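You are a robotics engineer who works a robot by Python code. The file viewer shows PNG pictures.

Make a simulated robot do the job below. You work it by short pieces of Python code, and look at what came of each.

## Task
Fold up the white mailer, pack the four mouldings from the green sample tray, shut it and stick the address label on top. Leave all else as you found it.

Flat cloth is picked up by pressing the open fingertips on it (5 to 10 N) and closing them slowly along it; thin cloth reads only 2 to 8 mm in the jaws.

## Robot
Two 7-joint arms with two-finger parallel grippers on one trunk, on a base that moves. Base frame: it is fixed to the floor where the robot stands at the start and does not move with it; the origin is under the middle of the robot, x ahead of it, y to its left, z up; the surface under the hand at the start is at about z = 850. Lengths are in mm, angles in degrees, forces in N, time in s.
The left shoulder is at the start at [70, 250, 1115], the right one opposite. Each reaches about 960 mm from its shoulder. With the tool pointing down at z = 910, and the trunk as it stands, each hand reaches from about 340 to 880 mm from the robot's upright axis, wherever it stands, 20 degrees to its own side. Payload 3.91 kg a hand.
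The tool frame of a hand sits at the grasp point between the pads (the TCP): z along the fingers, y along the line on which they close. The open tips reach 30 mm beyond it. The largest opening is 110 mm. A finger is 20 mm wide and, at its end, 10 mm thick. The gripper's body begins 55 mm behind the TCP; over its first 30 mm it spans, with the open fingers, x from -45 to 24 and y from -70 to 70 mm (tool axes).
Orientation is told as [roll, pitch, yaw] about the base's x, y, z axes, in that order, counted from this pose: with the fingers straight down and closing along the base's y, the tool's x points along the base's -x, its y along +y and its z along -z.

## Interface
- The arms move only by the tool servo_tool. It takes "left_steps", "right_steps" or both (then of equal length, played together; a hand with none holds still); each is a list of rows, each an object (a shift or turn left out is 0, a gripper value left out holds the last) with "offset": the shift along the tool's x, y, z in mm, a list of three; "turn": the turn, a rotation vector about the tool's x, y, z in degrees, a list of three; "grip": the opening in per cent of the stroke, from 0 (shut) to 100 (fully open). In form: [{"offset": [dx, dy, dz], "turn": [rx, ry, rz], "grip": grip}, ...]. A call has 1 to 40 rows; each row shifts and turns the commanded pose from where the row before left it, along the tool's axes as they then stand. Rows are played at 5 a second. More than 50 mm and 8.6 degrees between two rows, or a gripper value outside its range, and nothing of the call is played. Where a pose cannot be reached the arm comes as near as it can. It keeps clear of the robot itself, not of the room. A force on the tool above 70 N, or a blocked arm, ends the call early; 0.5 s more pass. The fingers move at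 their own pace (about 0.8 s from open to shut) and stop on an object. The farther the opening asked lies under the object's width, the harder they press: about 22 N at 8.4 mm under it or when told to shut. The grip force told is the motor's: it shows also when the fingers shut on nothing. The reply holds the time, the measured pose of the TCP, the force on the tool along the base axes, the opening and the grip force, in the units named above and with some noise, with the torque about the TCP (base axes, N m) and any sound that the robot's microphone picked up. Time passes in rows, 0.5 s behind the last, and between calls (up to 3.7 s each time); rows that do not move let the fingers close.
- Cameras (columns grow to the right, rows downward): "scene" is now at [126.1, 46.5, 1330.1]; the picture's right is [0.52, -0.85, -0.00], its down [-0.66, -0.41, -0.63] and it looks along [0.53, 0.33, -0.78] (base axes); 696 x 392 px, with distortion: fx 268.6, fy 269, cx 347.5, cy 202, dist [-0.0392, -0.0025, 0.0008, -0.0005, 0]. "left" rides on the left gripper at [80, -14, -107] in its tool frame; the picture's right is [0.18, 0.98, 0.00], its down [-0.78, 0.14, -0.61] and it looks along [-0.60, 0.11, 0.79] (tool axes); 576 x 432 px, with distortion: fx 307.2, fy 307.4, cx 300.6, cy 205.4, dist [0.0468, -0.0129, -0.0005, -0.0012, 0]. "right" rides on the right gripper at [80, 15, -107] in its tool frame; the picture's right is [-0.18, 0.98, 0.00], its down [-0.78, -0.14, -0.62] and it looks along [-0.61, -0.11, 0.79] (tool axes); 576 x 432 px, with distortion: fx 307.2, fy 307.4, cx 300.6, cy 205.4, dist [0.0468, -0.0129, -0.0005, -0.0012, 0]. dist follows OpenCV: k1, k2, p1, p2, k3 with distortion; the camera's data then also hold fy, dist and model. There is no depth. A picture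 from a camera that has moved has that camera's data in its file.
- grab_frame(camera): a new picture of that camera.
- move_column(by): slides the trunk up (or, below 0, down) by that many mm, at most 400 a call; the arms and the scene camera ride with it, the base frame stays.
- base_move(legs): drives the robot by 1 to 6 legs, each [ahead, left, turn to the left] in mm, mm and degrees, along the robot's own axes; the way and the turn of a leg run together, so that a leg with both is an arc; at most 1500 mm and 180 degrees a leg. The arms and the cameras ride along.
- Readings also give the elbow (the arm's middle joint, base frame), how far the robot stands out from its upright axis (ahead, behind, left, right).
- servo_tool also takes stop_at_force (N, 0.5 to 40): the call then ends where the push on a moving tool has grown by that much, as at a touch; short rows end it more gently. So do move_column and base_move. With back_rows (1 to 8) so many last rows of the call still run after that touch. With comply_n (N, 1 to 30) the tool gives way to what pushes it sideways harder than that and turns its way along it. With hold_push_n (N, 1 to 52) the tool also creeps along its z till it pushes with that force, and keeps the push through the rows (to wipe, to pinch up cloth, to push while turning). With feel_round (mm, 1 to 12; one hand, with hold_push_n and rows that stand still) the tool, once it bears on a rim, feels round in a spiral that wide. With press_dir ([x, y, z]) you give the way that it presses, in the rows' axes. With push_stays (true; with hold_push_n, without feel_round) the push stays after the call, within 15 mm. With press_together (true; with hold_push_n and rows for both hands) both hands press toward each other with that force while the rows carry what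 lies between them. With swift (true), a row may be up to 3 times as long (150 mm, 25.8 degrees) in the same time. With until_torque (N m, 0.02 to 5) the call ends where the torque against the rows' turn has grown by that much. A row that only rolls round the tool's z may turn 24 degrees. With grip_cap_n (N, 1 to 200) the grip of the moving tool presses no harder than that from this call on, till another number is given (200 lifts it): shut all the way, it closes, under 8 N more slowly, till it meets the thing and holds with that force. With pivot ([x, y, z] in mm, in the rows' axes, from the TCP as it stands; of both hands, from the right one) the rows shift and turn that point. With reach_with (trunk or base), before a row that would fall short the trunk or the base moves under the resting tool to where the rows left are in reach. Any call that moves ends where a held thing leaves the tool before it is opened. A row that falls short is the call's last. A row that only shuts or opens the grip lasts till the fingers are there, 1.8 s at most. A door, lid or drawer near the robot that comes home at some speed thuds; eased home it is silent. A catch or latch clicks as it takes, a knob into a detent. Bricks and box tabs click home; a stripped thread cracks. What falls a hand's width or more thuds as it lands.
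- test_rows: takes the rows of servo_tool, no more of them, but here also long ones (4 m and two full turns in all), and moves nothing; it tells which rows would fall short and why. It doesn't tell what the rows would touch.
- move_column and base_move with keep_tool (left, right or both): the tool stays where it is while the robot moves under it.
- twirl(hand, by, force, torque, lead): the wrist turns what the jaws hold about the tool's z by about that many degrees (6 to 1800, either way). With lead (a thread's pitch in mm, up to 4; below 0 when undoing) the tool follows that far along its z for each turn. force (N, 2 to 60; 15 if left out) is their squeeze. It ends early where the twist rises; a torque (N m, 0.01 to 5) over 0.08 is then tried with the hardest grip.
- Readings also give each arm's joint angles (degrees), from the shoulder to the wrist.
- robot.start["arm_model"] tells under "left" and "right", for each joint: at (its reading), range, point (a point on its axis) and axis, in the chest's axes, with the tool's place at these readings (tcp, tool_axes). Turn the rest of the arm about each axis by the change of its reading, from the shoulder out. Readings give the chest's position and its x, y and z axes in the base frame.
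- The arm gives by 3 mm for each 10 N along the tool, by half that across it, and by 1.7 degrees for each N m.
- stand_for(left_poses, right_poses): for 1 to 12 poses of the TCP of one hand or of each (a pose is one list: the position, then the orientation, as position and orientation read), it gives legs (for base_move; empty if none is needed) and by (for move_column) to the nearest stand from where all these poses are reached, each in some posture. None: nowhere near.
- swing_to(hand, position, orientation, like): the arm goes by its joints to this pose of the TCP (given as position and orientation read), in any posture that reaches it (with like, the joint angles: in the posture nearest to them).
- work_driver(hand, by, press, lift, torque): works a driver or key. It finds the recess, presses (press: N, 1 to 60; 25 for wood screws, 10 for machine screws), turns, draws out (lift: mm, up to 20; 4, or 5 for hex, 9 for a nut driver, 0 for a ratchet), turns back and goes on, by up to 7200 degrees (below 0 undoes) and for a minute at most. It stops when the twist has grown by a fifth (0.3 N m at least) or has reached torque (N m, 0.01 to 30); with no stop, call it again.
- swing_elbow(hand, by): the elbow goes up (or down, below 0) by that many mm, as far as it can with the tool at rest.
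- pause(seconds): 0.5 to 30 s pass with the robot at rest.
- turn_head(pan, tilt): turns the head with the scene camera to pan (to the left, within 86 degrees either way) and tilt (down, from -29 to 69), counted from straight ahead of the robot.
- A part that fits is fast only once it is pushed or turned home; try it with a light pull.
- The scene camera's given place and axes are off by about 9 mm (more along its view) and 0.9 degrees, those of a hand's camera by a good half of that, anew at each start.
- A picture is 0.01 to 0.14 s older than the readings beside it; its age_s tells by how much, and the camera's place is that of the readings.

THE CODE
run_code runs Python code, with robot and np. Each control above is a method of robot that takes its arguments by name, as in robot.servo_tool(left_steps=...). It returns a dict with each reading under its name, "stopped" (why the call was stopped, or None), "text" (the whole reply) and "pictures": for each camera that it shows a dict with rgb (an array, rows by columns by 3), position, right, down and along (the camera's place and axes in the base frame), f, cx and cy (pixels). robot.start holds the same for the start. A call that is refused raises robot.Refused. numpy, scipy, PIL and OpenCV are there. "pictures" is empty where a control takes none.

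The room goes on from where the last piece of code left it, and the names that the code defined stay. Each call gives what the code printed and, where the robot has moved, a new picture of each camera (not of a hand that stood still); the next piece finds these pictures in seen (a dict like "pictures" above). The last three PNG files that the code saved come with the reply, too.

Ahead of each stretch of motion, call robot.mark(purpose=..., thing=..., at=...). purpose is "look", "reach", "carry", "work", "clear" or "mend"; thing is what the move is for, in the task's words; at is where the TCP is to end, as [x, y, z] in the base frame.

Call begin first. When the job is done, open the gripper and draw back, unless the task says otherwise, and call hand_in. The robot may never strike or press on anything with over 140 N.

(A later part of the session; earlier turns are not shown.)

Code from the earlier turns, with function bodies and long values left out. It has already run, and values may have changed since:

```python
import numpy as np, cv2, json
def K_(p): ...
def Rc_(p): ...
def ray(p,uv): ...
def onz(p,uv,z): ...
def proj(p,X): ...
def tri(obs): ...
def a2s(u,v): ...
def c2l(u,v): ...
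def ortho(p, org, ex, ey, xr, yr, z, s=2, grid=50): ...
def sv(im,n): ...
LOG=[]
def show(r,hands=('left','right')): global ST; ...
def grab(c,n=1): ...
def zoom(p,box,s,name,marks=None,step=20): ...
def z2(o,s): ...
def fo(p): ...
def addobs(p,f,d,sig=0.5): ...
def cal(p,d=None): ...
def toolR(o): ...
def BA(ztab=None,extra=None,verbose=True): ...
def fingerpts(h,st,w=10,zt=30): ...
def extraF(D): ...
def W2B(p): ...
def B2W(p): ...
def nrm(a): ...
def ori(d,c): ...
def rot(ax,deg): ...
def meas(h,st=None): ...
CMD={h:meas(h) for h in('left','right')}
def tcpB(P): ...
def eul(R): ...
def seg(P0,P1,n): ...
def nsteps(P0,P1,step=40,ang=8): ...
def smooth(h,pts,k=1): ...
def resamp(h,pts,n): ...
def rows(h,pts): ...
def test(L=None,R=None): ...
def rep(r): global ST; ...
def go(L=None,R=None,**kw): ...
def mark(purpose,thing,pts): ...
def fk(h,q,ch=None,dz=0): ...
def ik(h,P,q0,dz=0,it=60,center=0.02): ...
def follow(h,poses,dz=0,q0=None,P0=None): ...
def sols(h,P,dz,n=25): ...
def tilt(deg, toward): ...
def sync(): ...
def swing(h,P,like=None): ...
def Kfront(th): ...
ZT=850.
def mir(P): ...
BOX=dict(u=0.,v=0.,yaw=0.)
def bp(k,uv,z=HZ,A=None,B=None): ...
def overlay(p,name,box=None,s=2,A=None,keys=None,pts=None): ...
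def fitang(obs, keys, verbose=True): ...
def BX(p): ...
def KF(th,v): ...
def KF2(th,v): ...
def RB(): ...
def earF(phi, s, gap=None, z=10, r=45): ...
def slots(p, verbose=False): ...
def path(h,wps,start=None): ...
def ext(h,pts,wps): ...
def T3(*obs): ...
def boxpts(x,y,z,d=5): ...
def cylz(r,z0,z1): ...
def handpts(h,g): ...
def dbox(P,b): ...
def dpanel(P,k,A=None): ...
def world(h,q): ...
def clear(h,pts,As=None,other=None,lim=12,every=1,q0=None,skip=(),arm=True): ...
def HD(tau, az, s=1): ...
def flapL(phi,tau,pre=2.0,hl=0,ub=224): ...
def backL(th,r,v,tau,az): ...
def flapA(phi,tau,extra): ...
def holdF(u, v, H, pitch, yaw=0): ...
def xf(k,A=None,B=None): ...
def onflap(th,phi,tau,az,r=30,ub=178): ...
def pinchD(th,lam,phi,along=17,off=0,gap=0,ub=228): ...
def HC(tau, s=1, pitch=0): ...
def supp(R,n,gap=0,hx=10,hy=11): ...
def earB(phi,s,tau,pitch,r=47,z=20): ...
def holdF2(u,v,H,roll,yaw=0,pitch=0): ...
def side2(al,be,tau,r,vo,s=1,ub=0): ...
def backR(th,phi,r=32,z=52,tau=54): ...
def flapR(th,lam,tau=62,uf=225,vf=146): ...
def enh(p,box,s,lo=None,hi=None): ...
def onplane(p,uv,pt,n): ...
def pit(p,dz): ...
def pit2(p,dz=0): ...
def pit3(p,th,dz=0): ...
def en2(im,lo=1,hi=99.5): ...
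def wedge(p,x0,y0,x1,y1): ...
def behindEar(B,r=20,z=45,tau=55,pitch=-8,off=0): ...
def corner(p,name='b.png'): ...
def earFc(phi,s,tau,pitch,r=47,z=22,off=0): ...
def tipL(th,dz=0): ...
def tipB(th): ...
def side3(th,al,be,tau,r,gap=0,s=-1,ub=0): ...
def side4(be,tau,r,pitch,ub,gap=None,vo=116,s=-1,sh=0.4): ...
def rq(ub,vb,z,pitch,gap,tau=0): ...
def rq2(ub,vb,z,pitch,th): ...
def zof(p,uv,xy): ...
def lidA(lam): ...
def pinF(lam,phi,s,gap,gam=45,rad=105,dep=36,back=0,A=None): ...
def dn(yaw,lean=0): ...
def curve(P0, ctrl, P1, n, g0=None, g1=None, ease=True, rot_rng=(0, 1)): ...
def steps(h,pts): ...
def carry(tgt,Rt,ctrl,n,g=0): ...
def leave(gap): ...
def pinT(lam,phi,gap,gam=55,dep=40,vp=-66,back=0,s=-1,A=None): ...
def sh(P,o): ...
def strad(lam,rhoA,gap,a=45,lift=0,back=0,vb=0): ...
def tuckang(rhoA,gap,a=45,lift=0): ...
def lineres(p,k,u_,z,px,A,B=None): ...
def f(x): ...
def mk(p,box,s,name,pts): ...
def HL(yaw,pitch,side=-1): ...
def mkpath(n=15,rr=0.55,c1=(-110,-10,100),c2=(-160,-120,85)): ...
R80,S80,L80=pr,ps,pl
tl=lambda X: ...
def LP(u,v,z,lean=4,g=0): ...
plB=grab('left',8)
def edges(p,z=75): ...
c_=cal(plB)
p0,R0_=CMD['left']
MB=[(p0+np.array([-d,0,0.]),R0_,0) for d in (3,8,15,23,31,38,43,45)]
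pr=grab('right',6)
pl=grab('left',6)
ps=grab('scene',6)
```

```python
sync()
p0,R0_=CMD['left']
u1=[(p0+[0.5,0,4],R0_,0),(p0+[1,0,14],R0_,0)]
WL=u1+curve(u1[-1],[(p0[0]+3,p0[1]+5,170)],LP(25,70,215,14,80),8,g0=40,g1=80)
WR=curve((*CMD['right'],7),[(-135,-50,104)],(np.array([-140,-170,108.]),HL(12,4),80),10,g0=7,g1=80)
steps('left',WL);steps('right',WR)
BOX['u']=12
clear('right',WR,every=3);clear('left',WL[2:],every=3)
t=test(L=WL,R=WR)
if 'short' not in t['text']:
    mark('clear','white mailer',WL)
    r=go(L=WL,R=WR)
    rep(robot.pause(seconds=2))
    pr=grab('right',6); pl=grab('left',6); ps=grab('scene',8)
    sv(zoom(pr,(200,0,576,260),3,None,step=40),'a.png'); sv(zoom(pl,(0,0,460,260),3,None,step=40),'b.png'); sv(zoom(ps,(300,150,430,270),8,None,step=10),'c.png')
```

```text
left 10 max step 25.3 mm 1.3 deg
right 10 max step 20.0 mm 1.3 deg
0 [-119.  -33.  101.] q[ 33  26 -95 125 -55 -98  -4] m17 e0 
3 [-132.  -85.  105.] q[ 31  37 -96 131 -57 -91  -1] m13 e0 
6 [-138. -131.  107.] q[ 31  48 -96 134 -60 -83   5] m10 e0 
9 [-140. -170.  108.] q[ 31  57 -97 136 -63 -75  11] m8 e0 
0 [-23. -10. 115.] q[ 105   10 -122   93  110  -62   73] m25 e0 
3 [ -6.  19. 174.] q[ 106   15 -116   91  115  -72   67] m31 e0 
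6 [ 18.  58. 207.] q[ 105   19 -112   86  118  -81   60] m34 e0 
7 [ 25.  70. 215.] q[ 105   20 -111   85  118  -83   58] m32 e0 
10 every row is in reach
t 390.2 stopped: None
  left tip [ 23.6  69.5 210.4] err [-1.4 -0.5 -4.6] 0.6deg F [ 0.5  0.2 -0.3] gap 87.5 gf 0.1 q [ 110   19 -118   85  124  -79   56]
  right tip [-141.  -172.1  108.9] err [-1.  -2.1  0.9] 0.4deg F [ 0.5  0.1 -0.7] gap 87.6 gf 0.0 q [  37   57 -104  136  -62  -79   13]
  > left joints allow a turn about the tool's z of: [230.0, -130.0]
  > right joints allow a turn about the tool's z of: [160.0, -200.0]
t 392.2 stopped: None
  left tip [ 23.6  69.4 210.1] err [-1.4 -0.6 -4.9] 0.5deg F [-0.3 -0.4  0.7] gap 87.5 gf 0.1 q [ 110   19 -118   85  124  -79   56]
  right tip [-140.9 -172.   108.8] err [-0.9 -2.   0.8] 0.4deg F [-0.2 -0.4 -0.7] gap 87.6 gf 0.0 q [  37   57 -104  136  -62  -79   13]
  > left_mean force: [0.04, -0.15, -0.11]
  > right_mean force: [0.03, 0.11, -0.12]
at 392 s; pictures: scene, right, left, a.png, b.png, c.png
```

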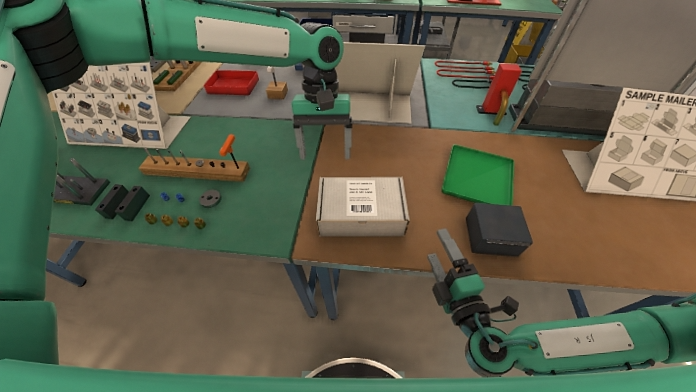

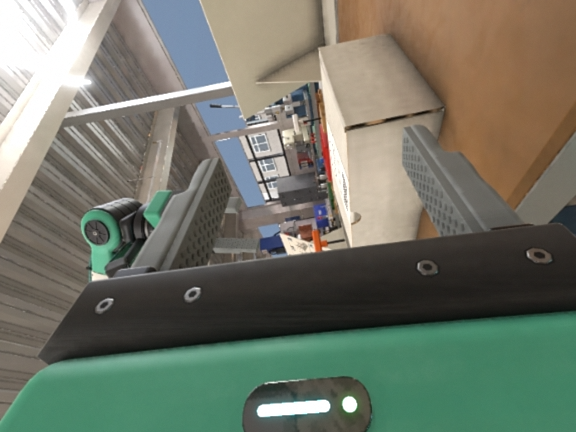

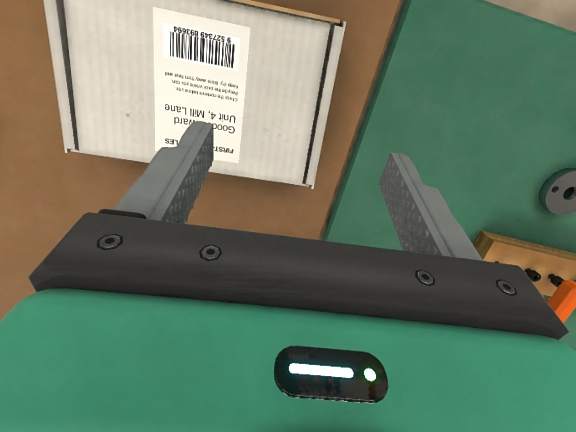

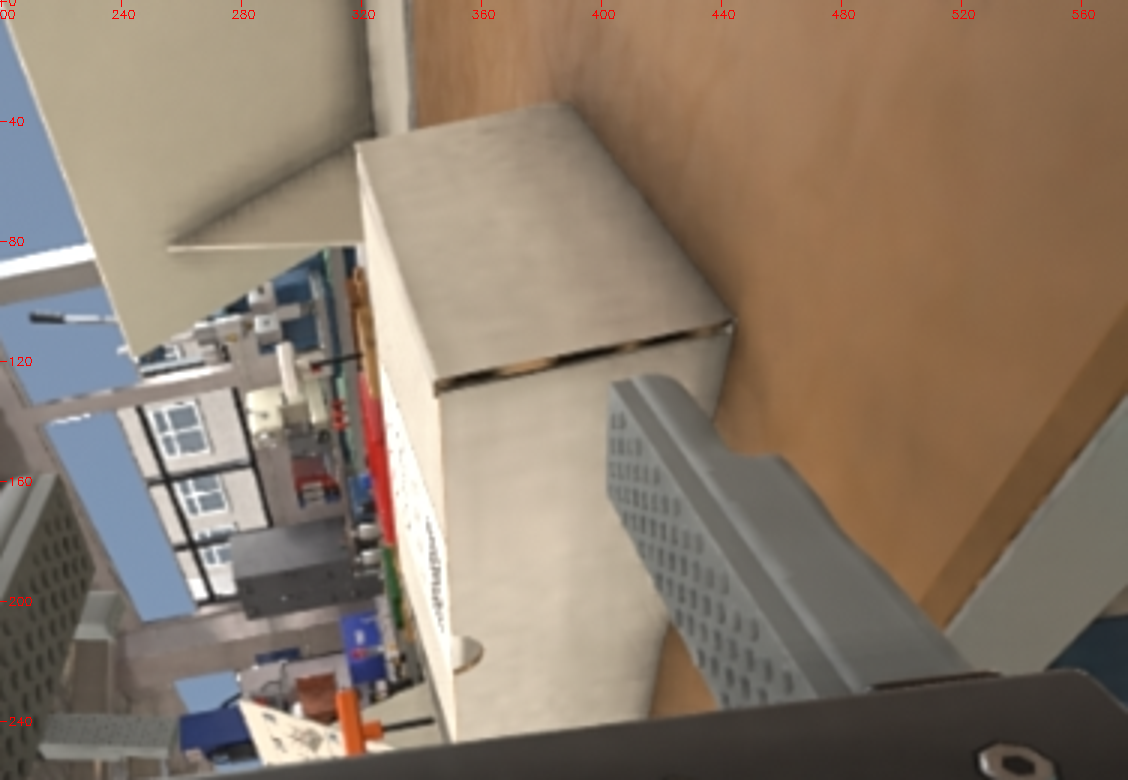

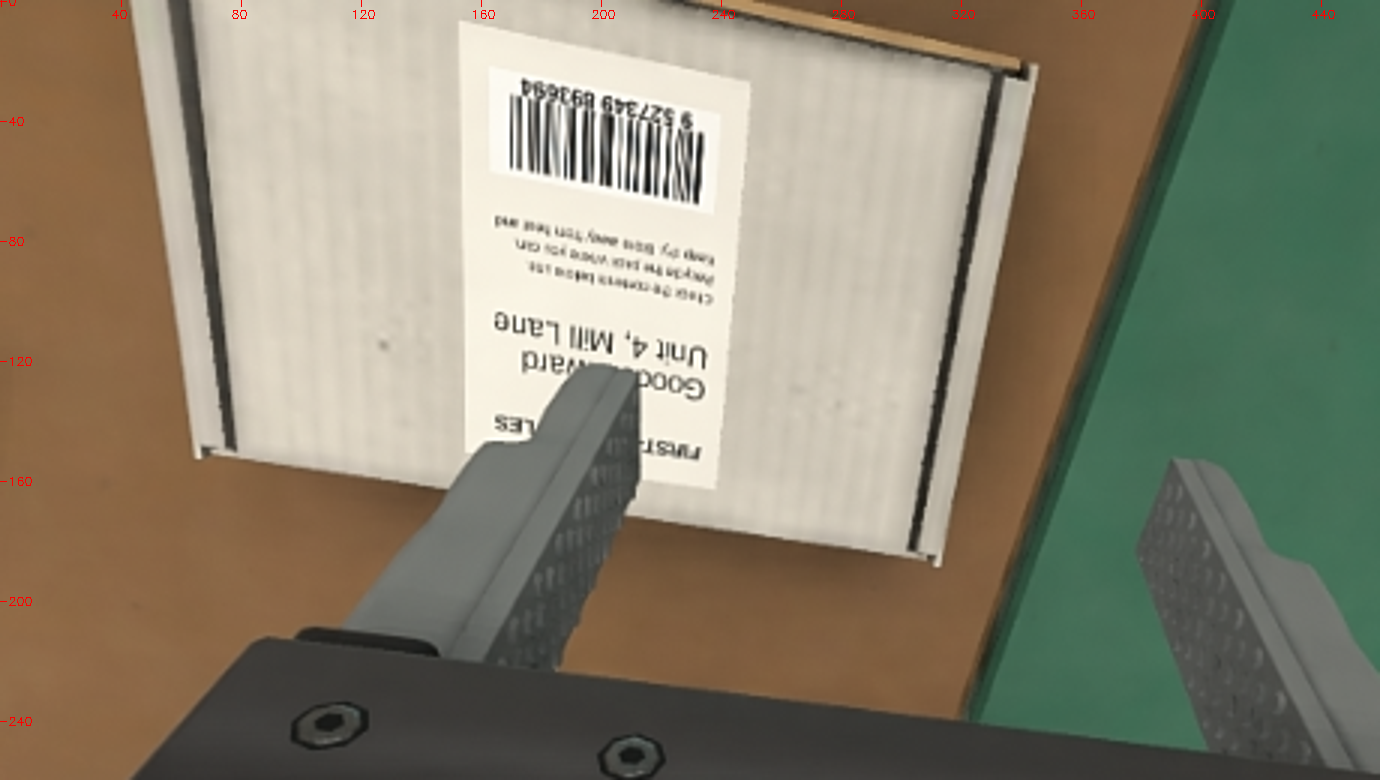

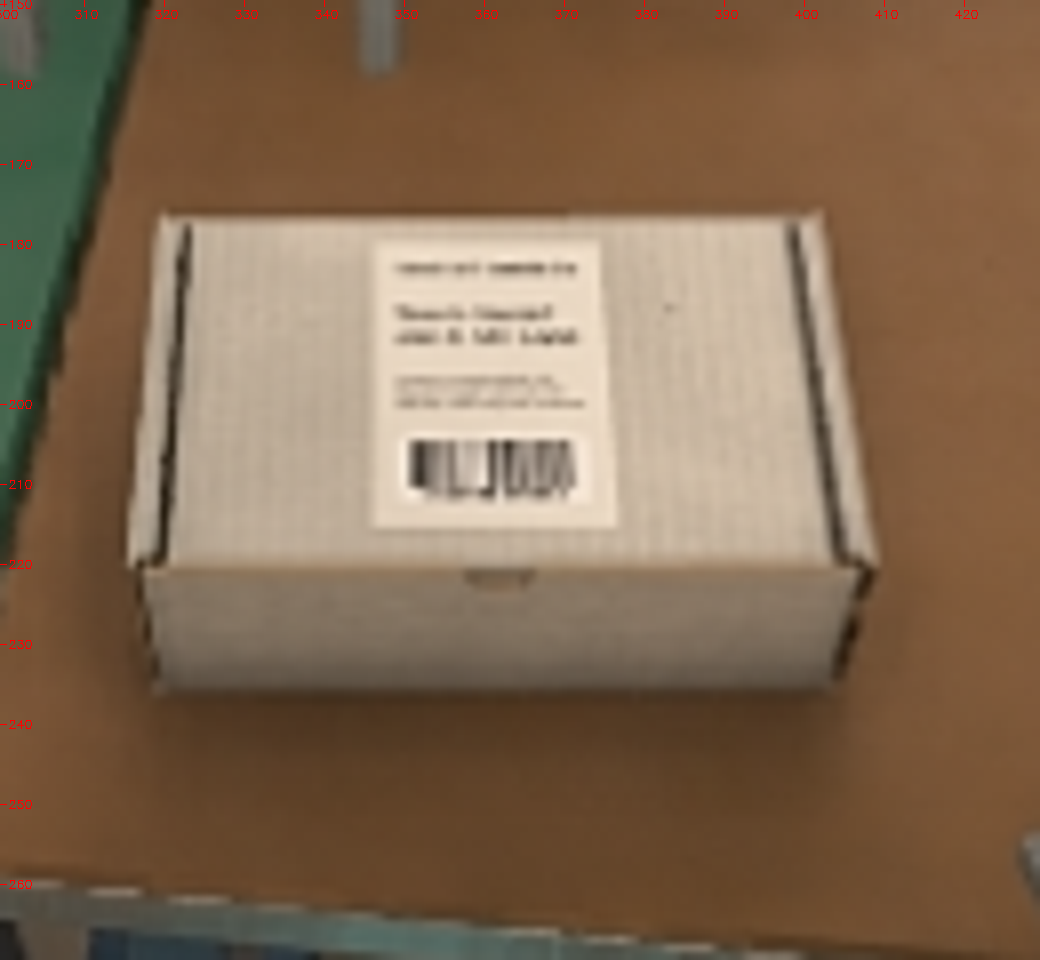

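```python
rep(robot.pause(seconds=5))
pl2=grab('left',8); ps2=grab('scene',8)
print('change in scene over 5 s near box', np.abs(ps2['rgb'][170:240,310:415].astype(float)-ps['rgb'][170:240,310:415]).max())
def orth(p,u0,z=78.5,s=4):
    us=np.arange(u0+85,u0-85,-1/s);vs=np.arange(115,-150,-1/s);UU,VV=np.meshgrid(us,vs,indexing='ij')
    uv=proj(cal(p),W2B(np.c_[UU.ravel(),VV.ravel(),np.full(UU.size,z)])).astype('f4')
    return cv2.remap(p['rgb'],uv[:,0].reshape(UU.shape),uv[:,1].reshape(UU.shape),cv2.INTER_CUBIC)
sv(np.vstack([orth(L80,-16.5),orth(pl2,9)]),'a.png')
print([l for r_ in LOG[-22:] for l in r_['text'].split('\n') if 'heard' in l])
sv(cv2.resize(ps2['rgb'],None,fx=2,fy=2,interpolation=cv2.INTER_CUBIC),'c.png')
```

```text
t 397.2 stopped: None
  left tip [ 23.7  69.3 210.1] err [-1.3 -0.7 -4.9] 0.5deg F [ 0.2 -0.   0.1] gap 87.5 gf 0.1 q [ 110   19 -118   85  124  -79   56]
  right tip [-140.9 -172.   108.8] err [-0.9 -2.   0.8] 0.4deg F [-0.4  0.3  0.2] gap 87.6 gf 0.1 q [  37   57 -104  136  -62  -79   13]
  > left_mean force: [-0.01, -0.04, 0.1]
  > right_mean force: [-0.05, -0.09, 0.08]
change in scene over 5 s near box 26.0
[]
at 397 s; pictures: scene, a.png, c.png
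```

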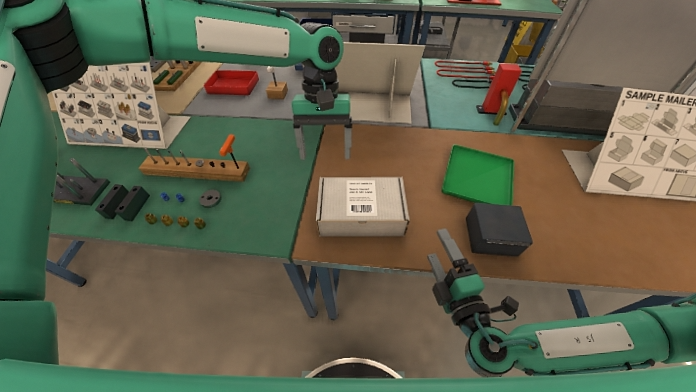

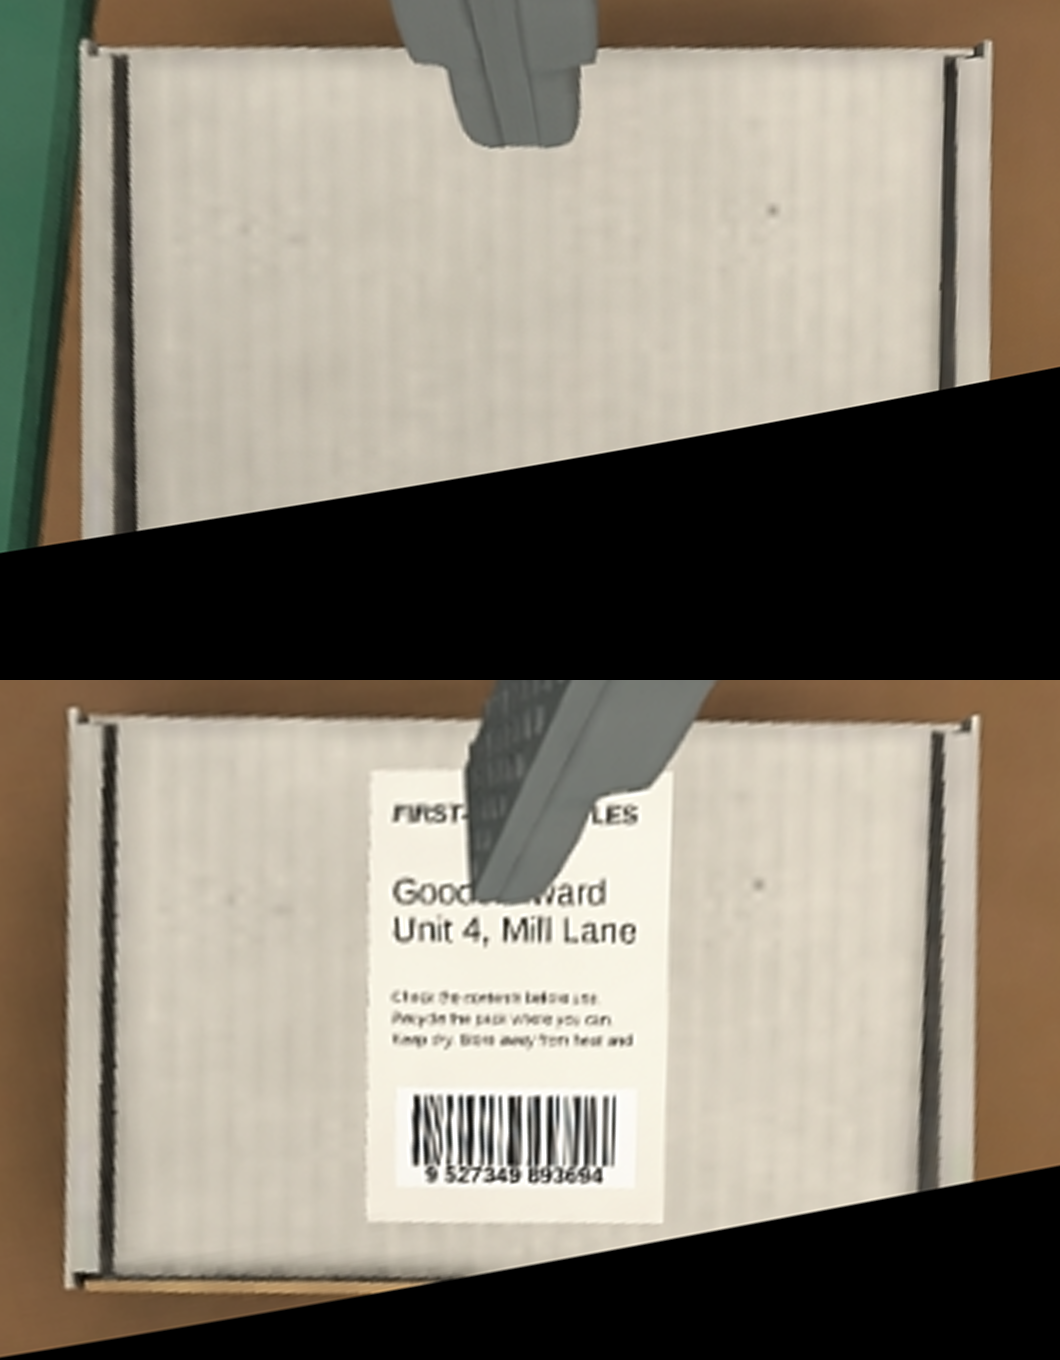

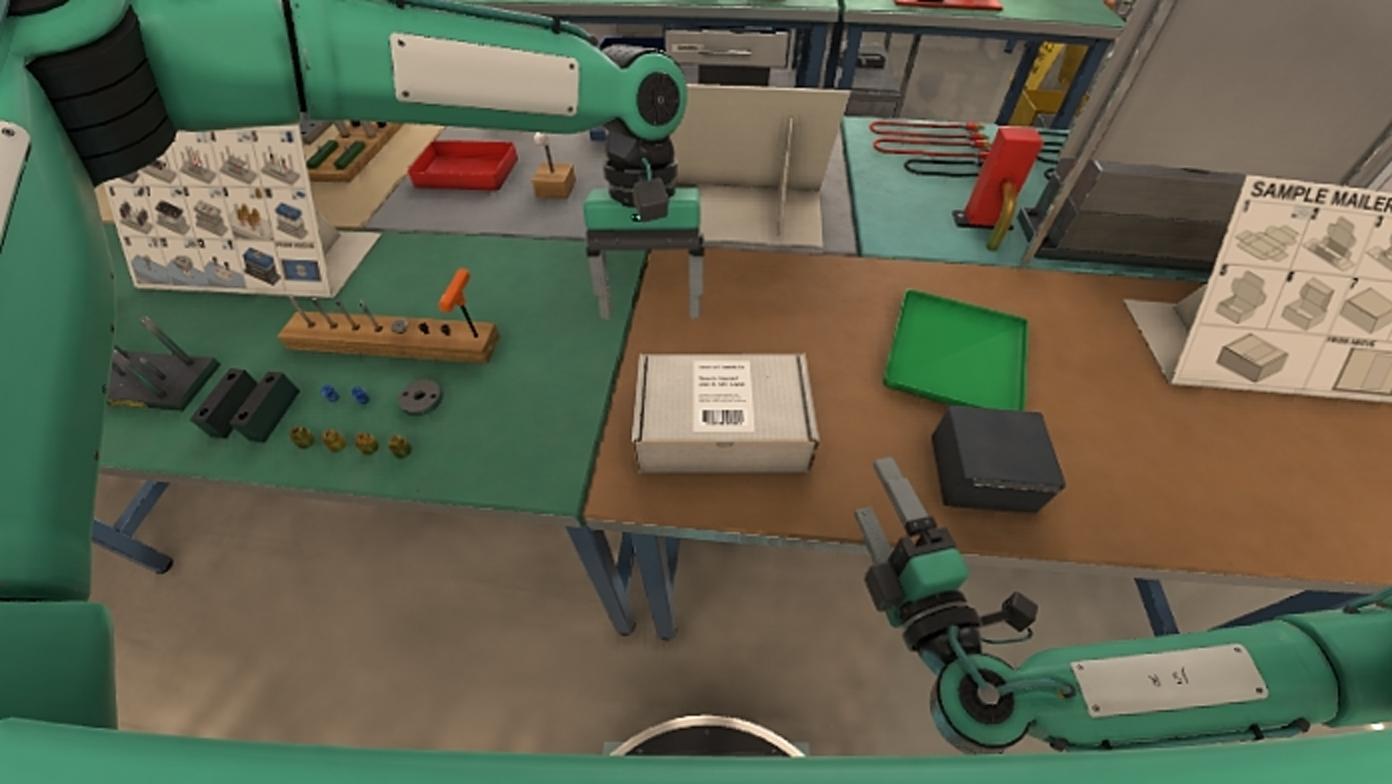

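Request:
hand_in()

```text
Handed in.
```

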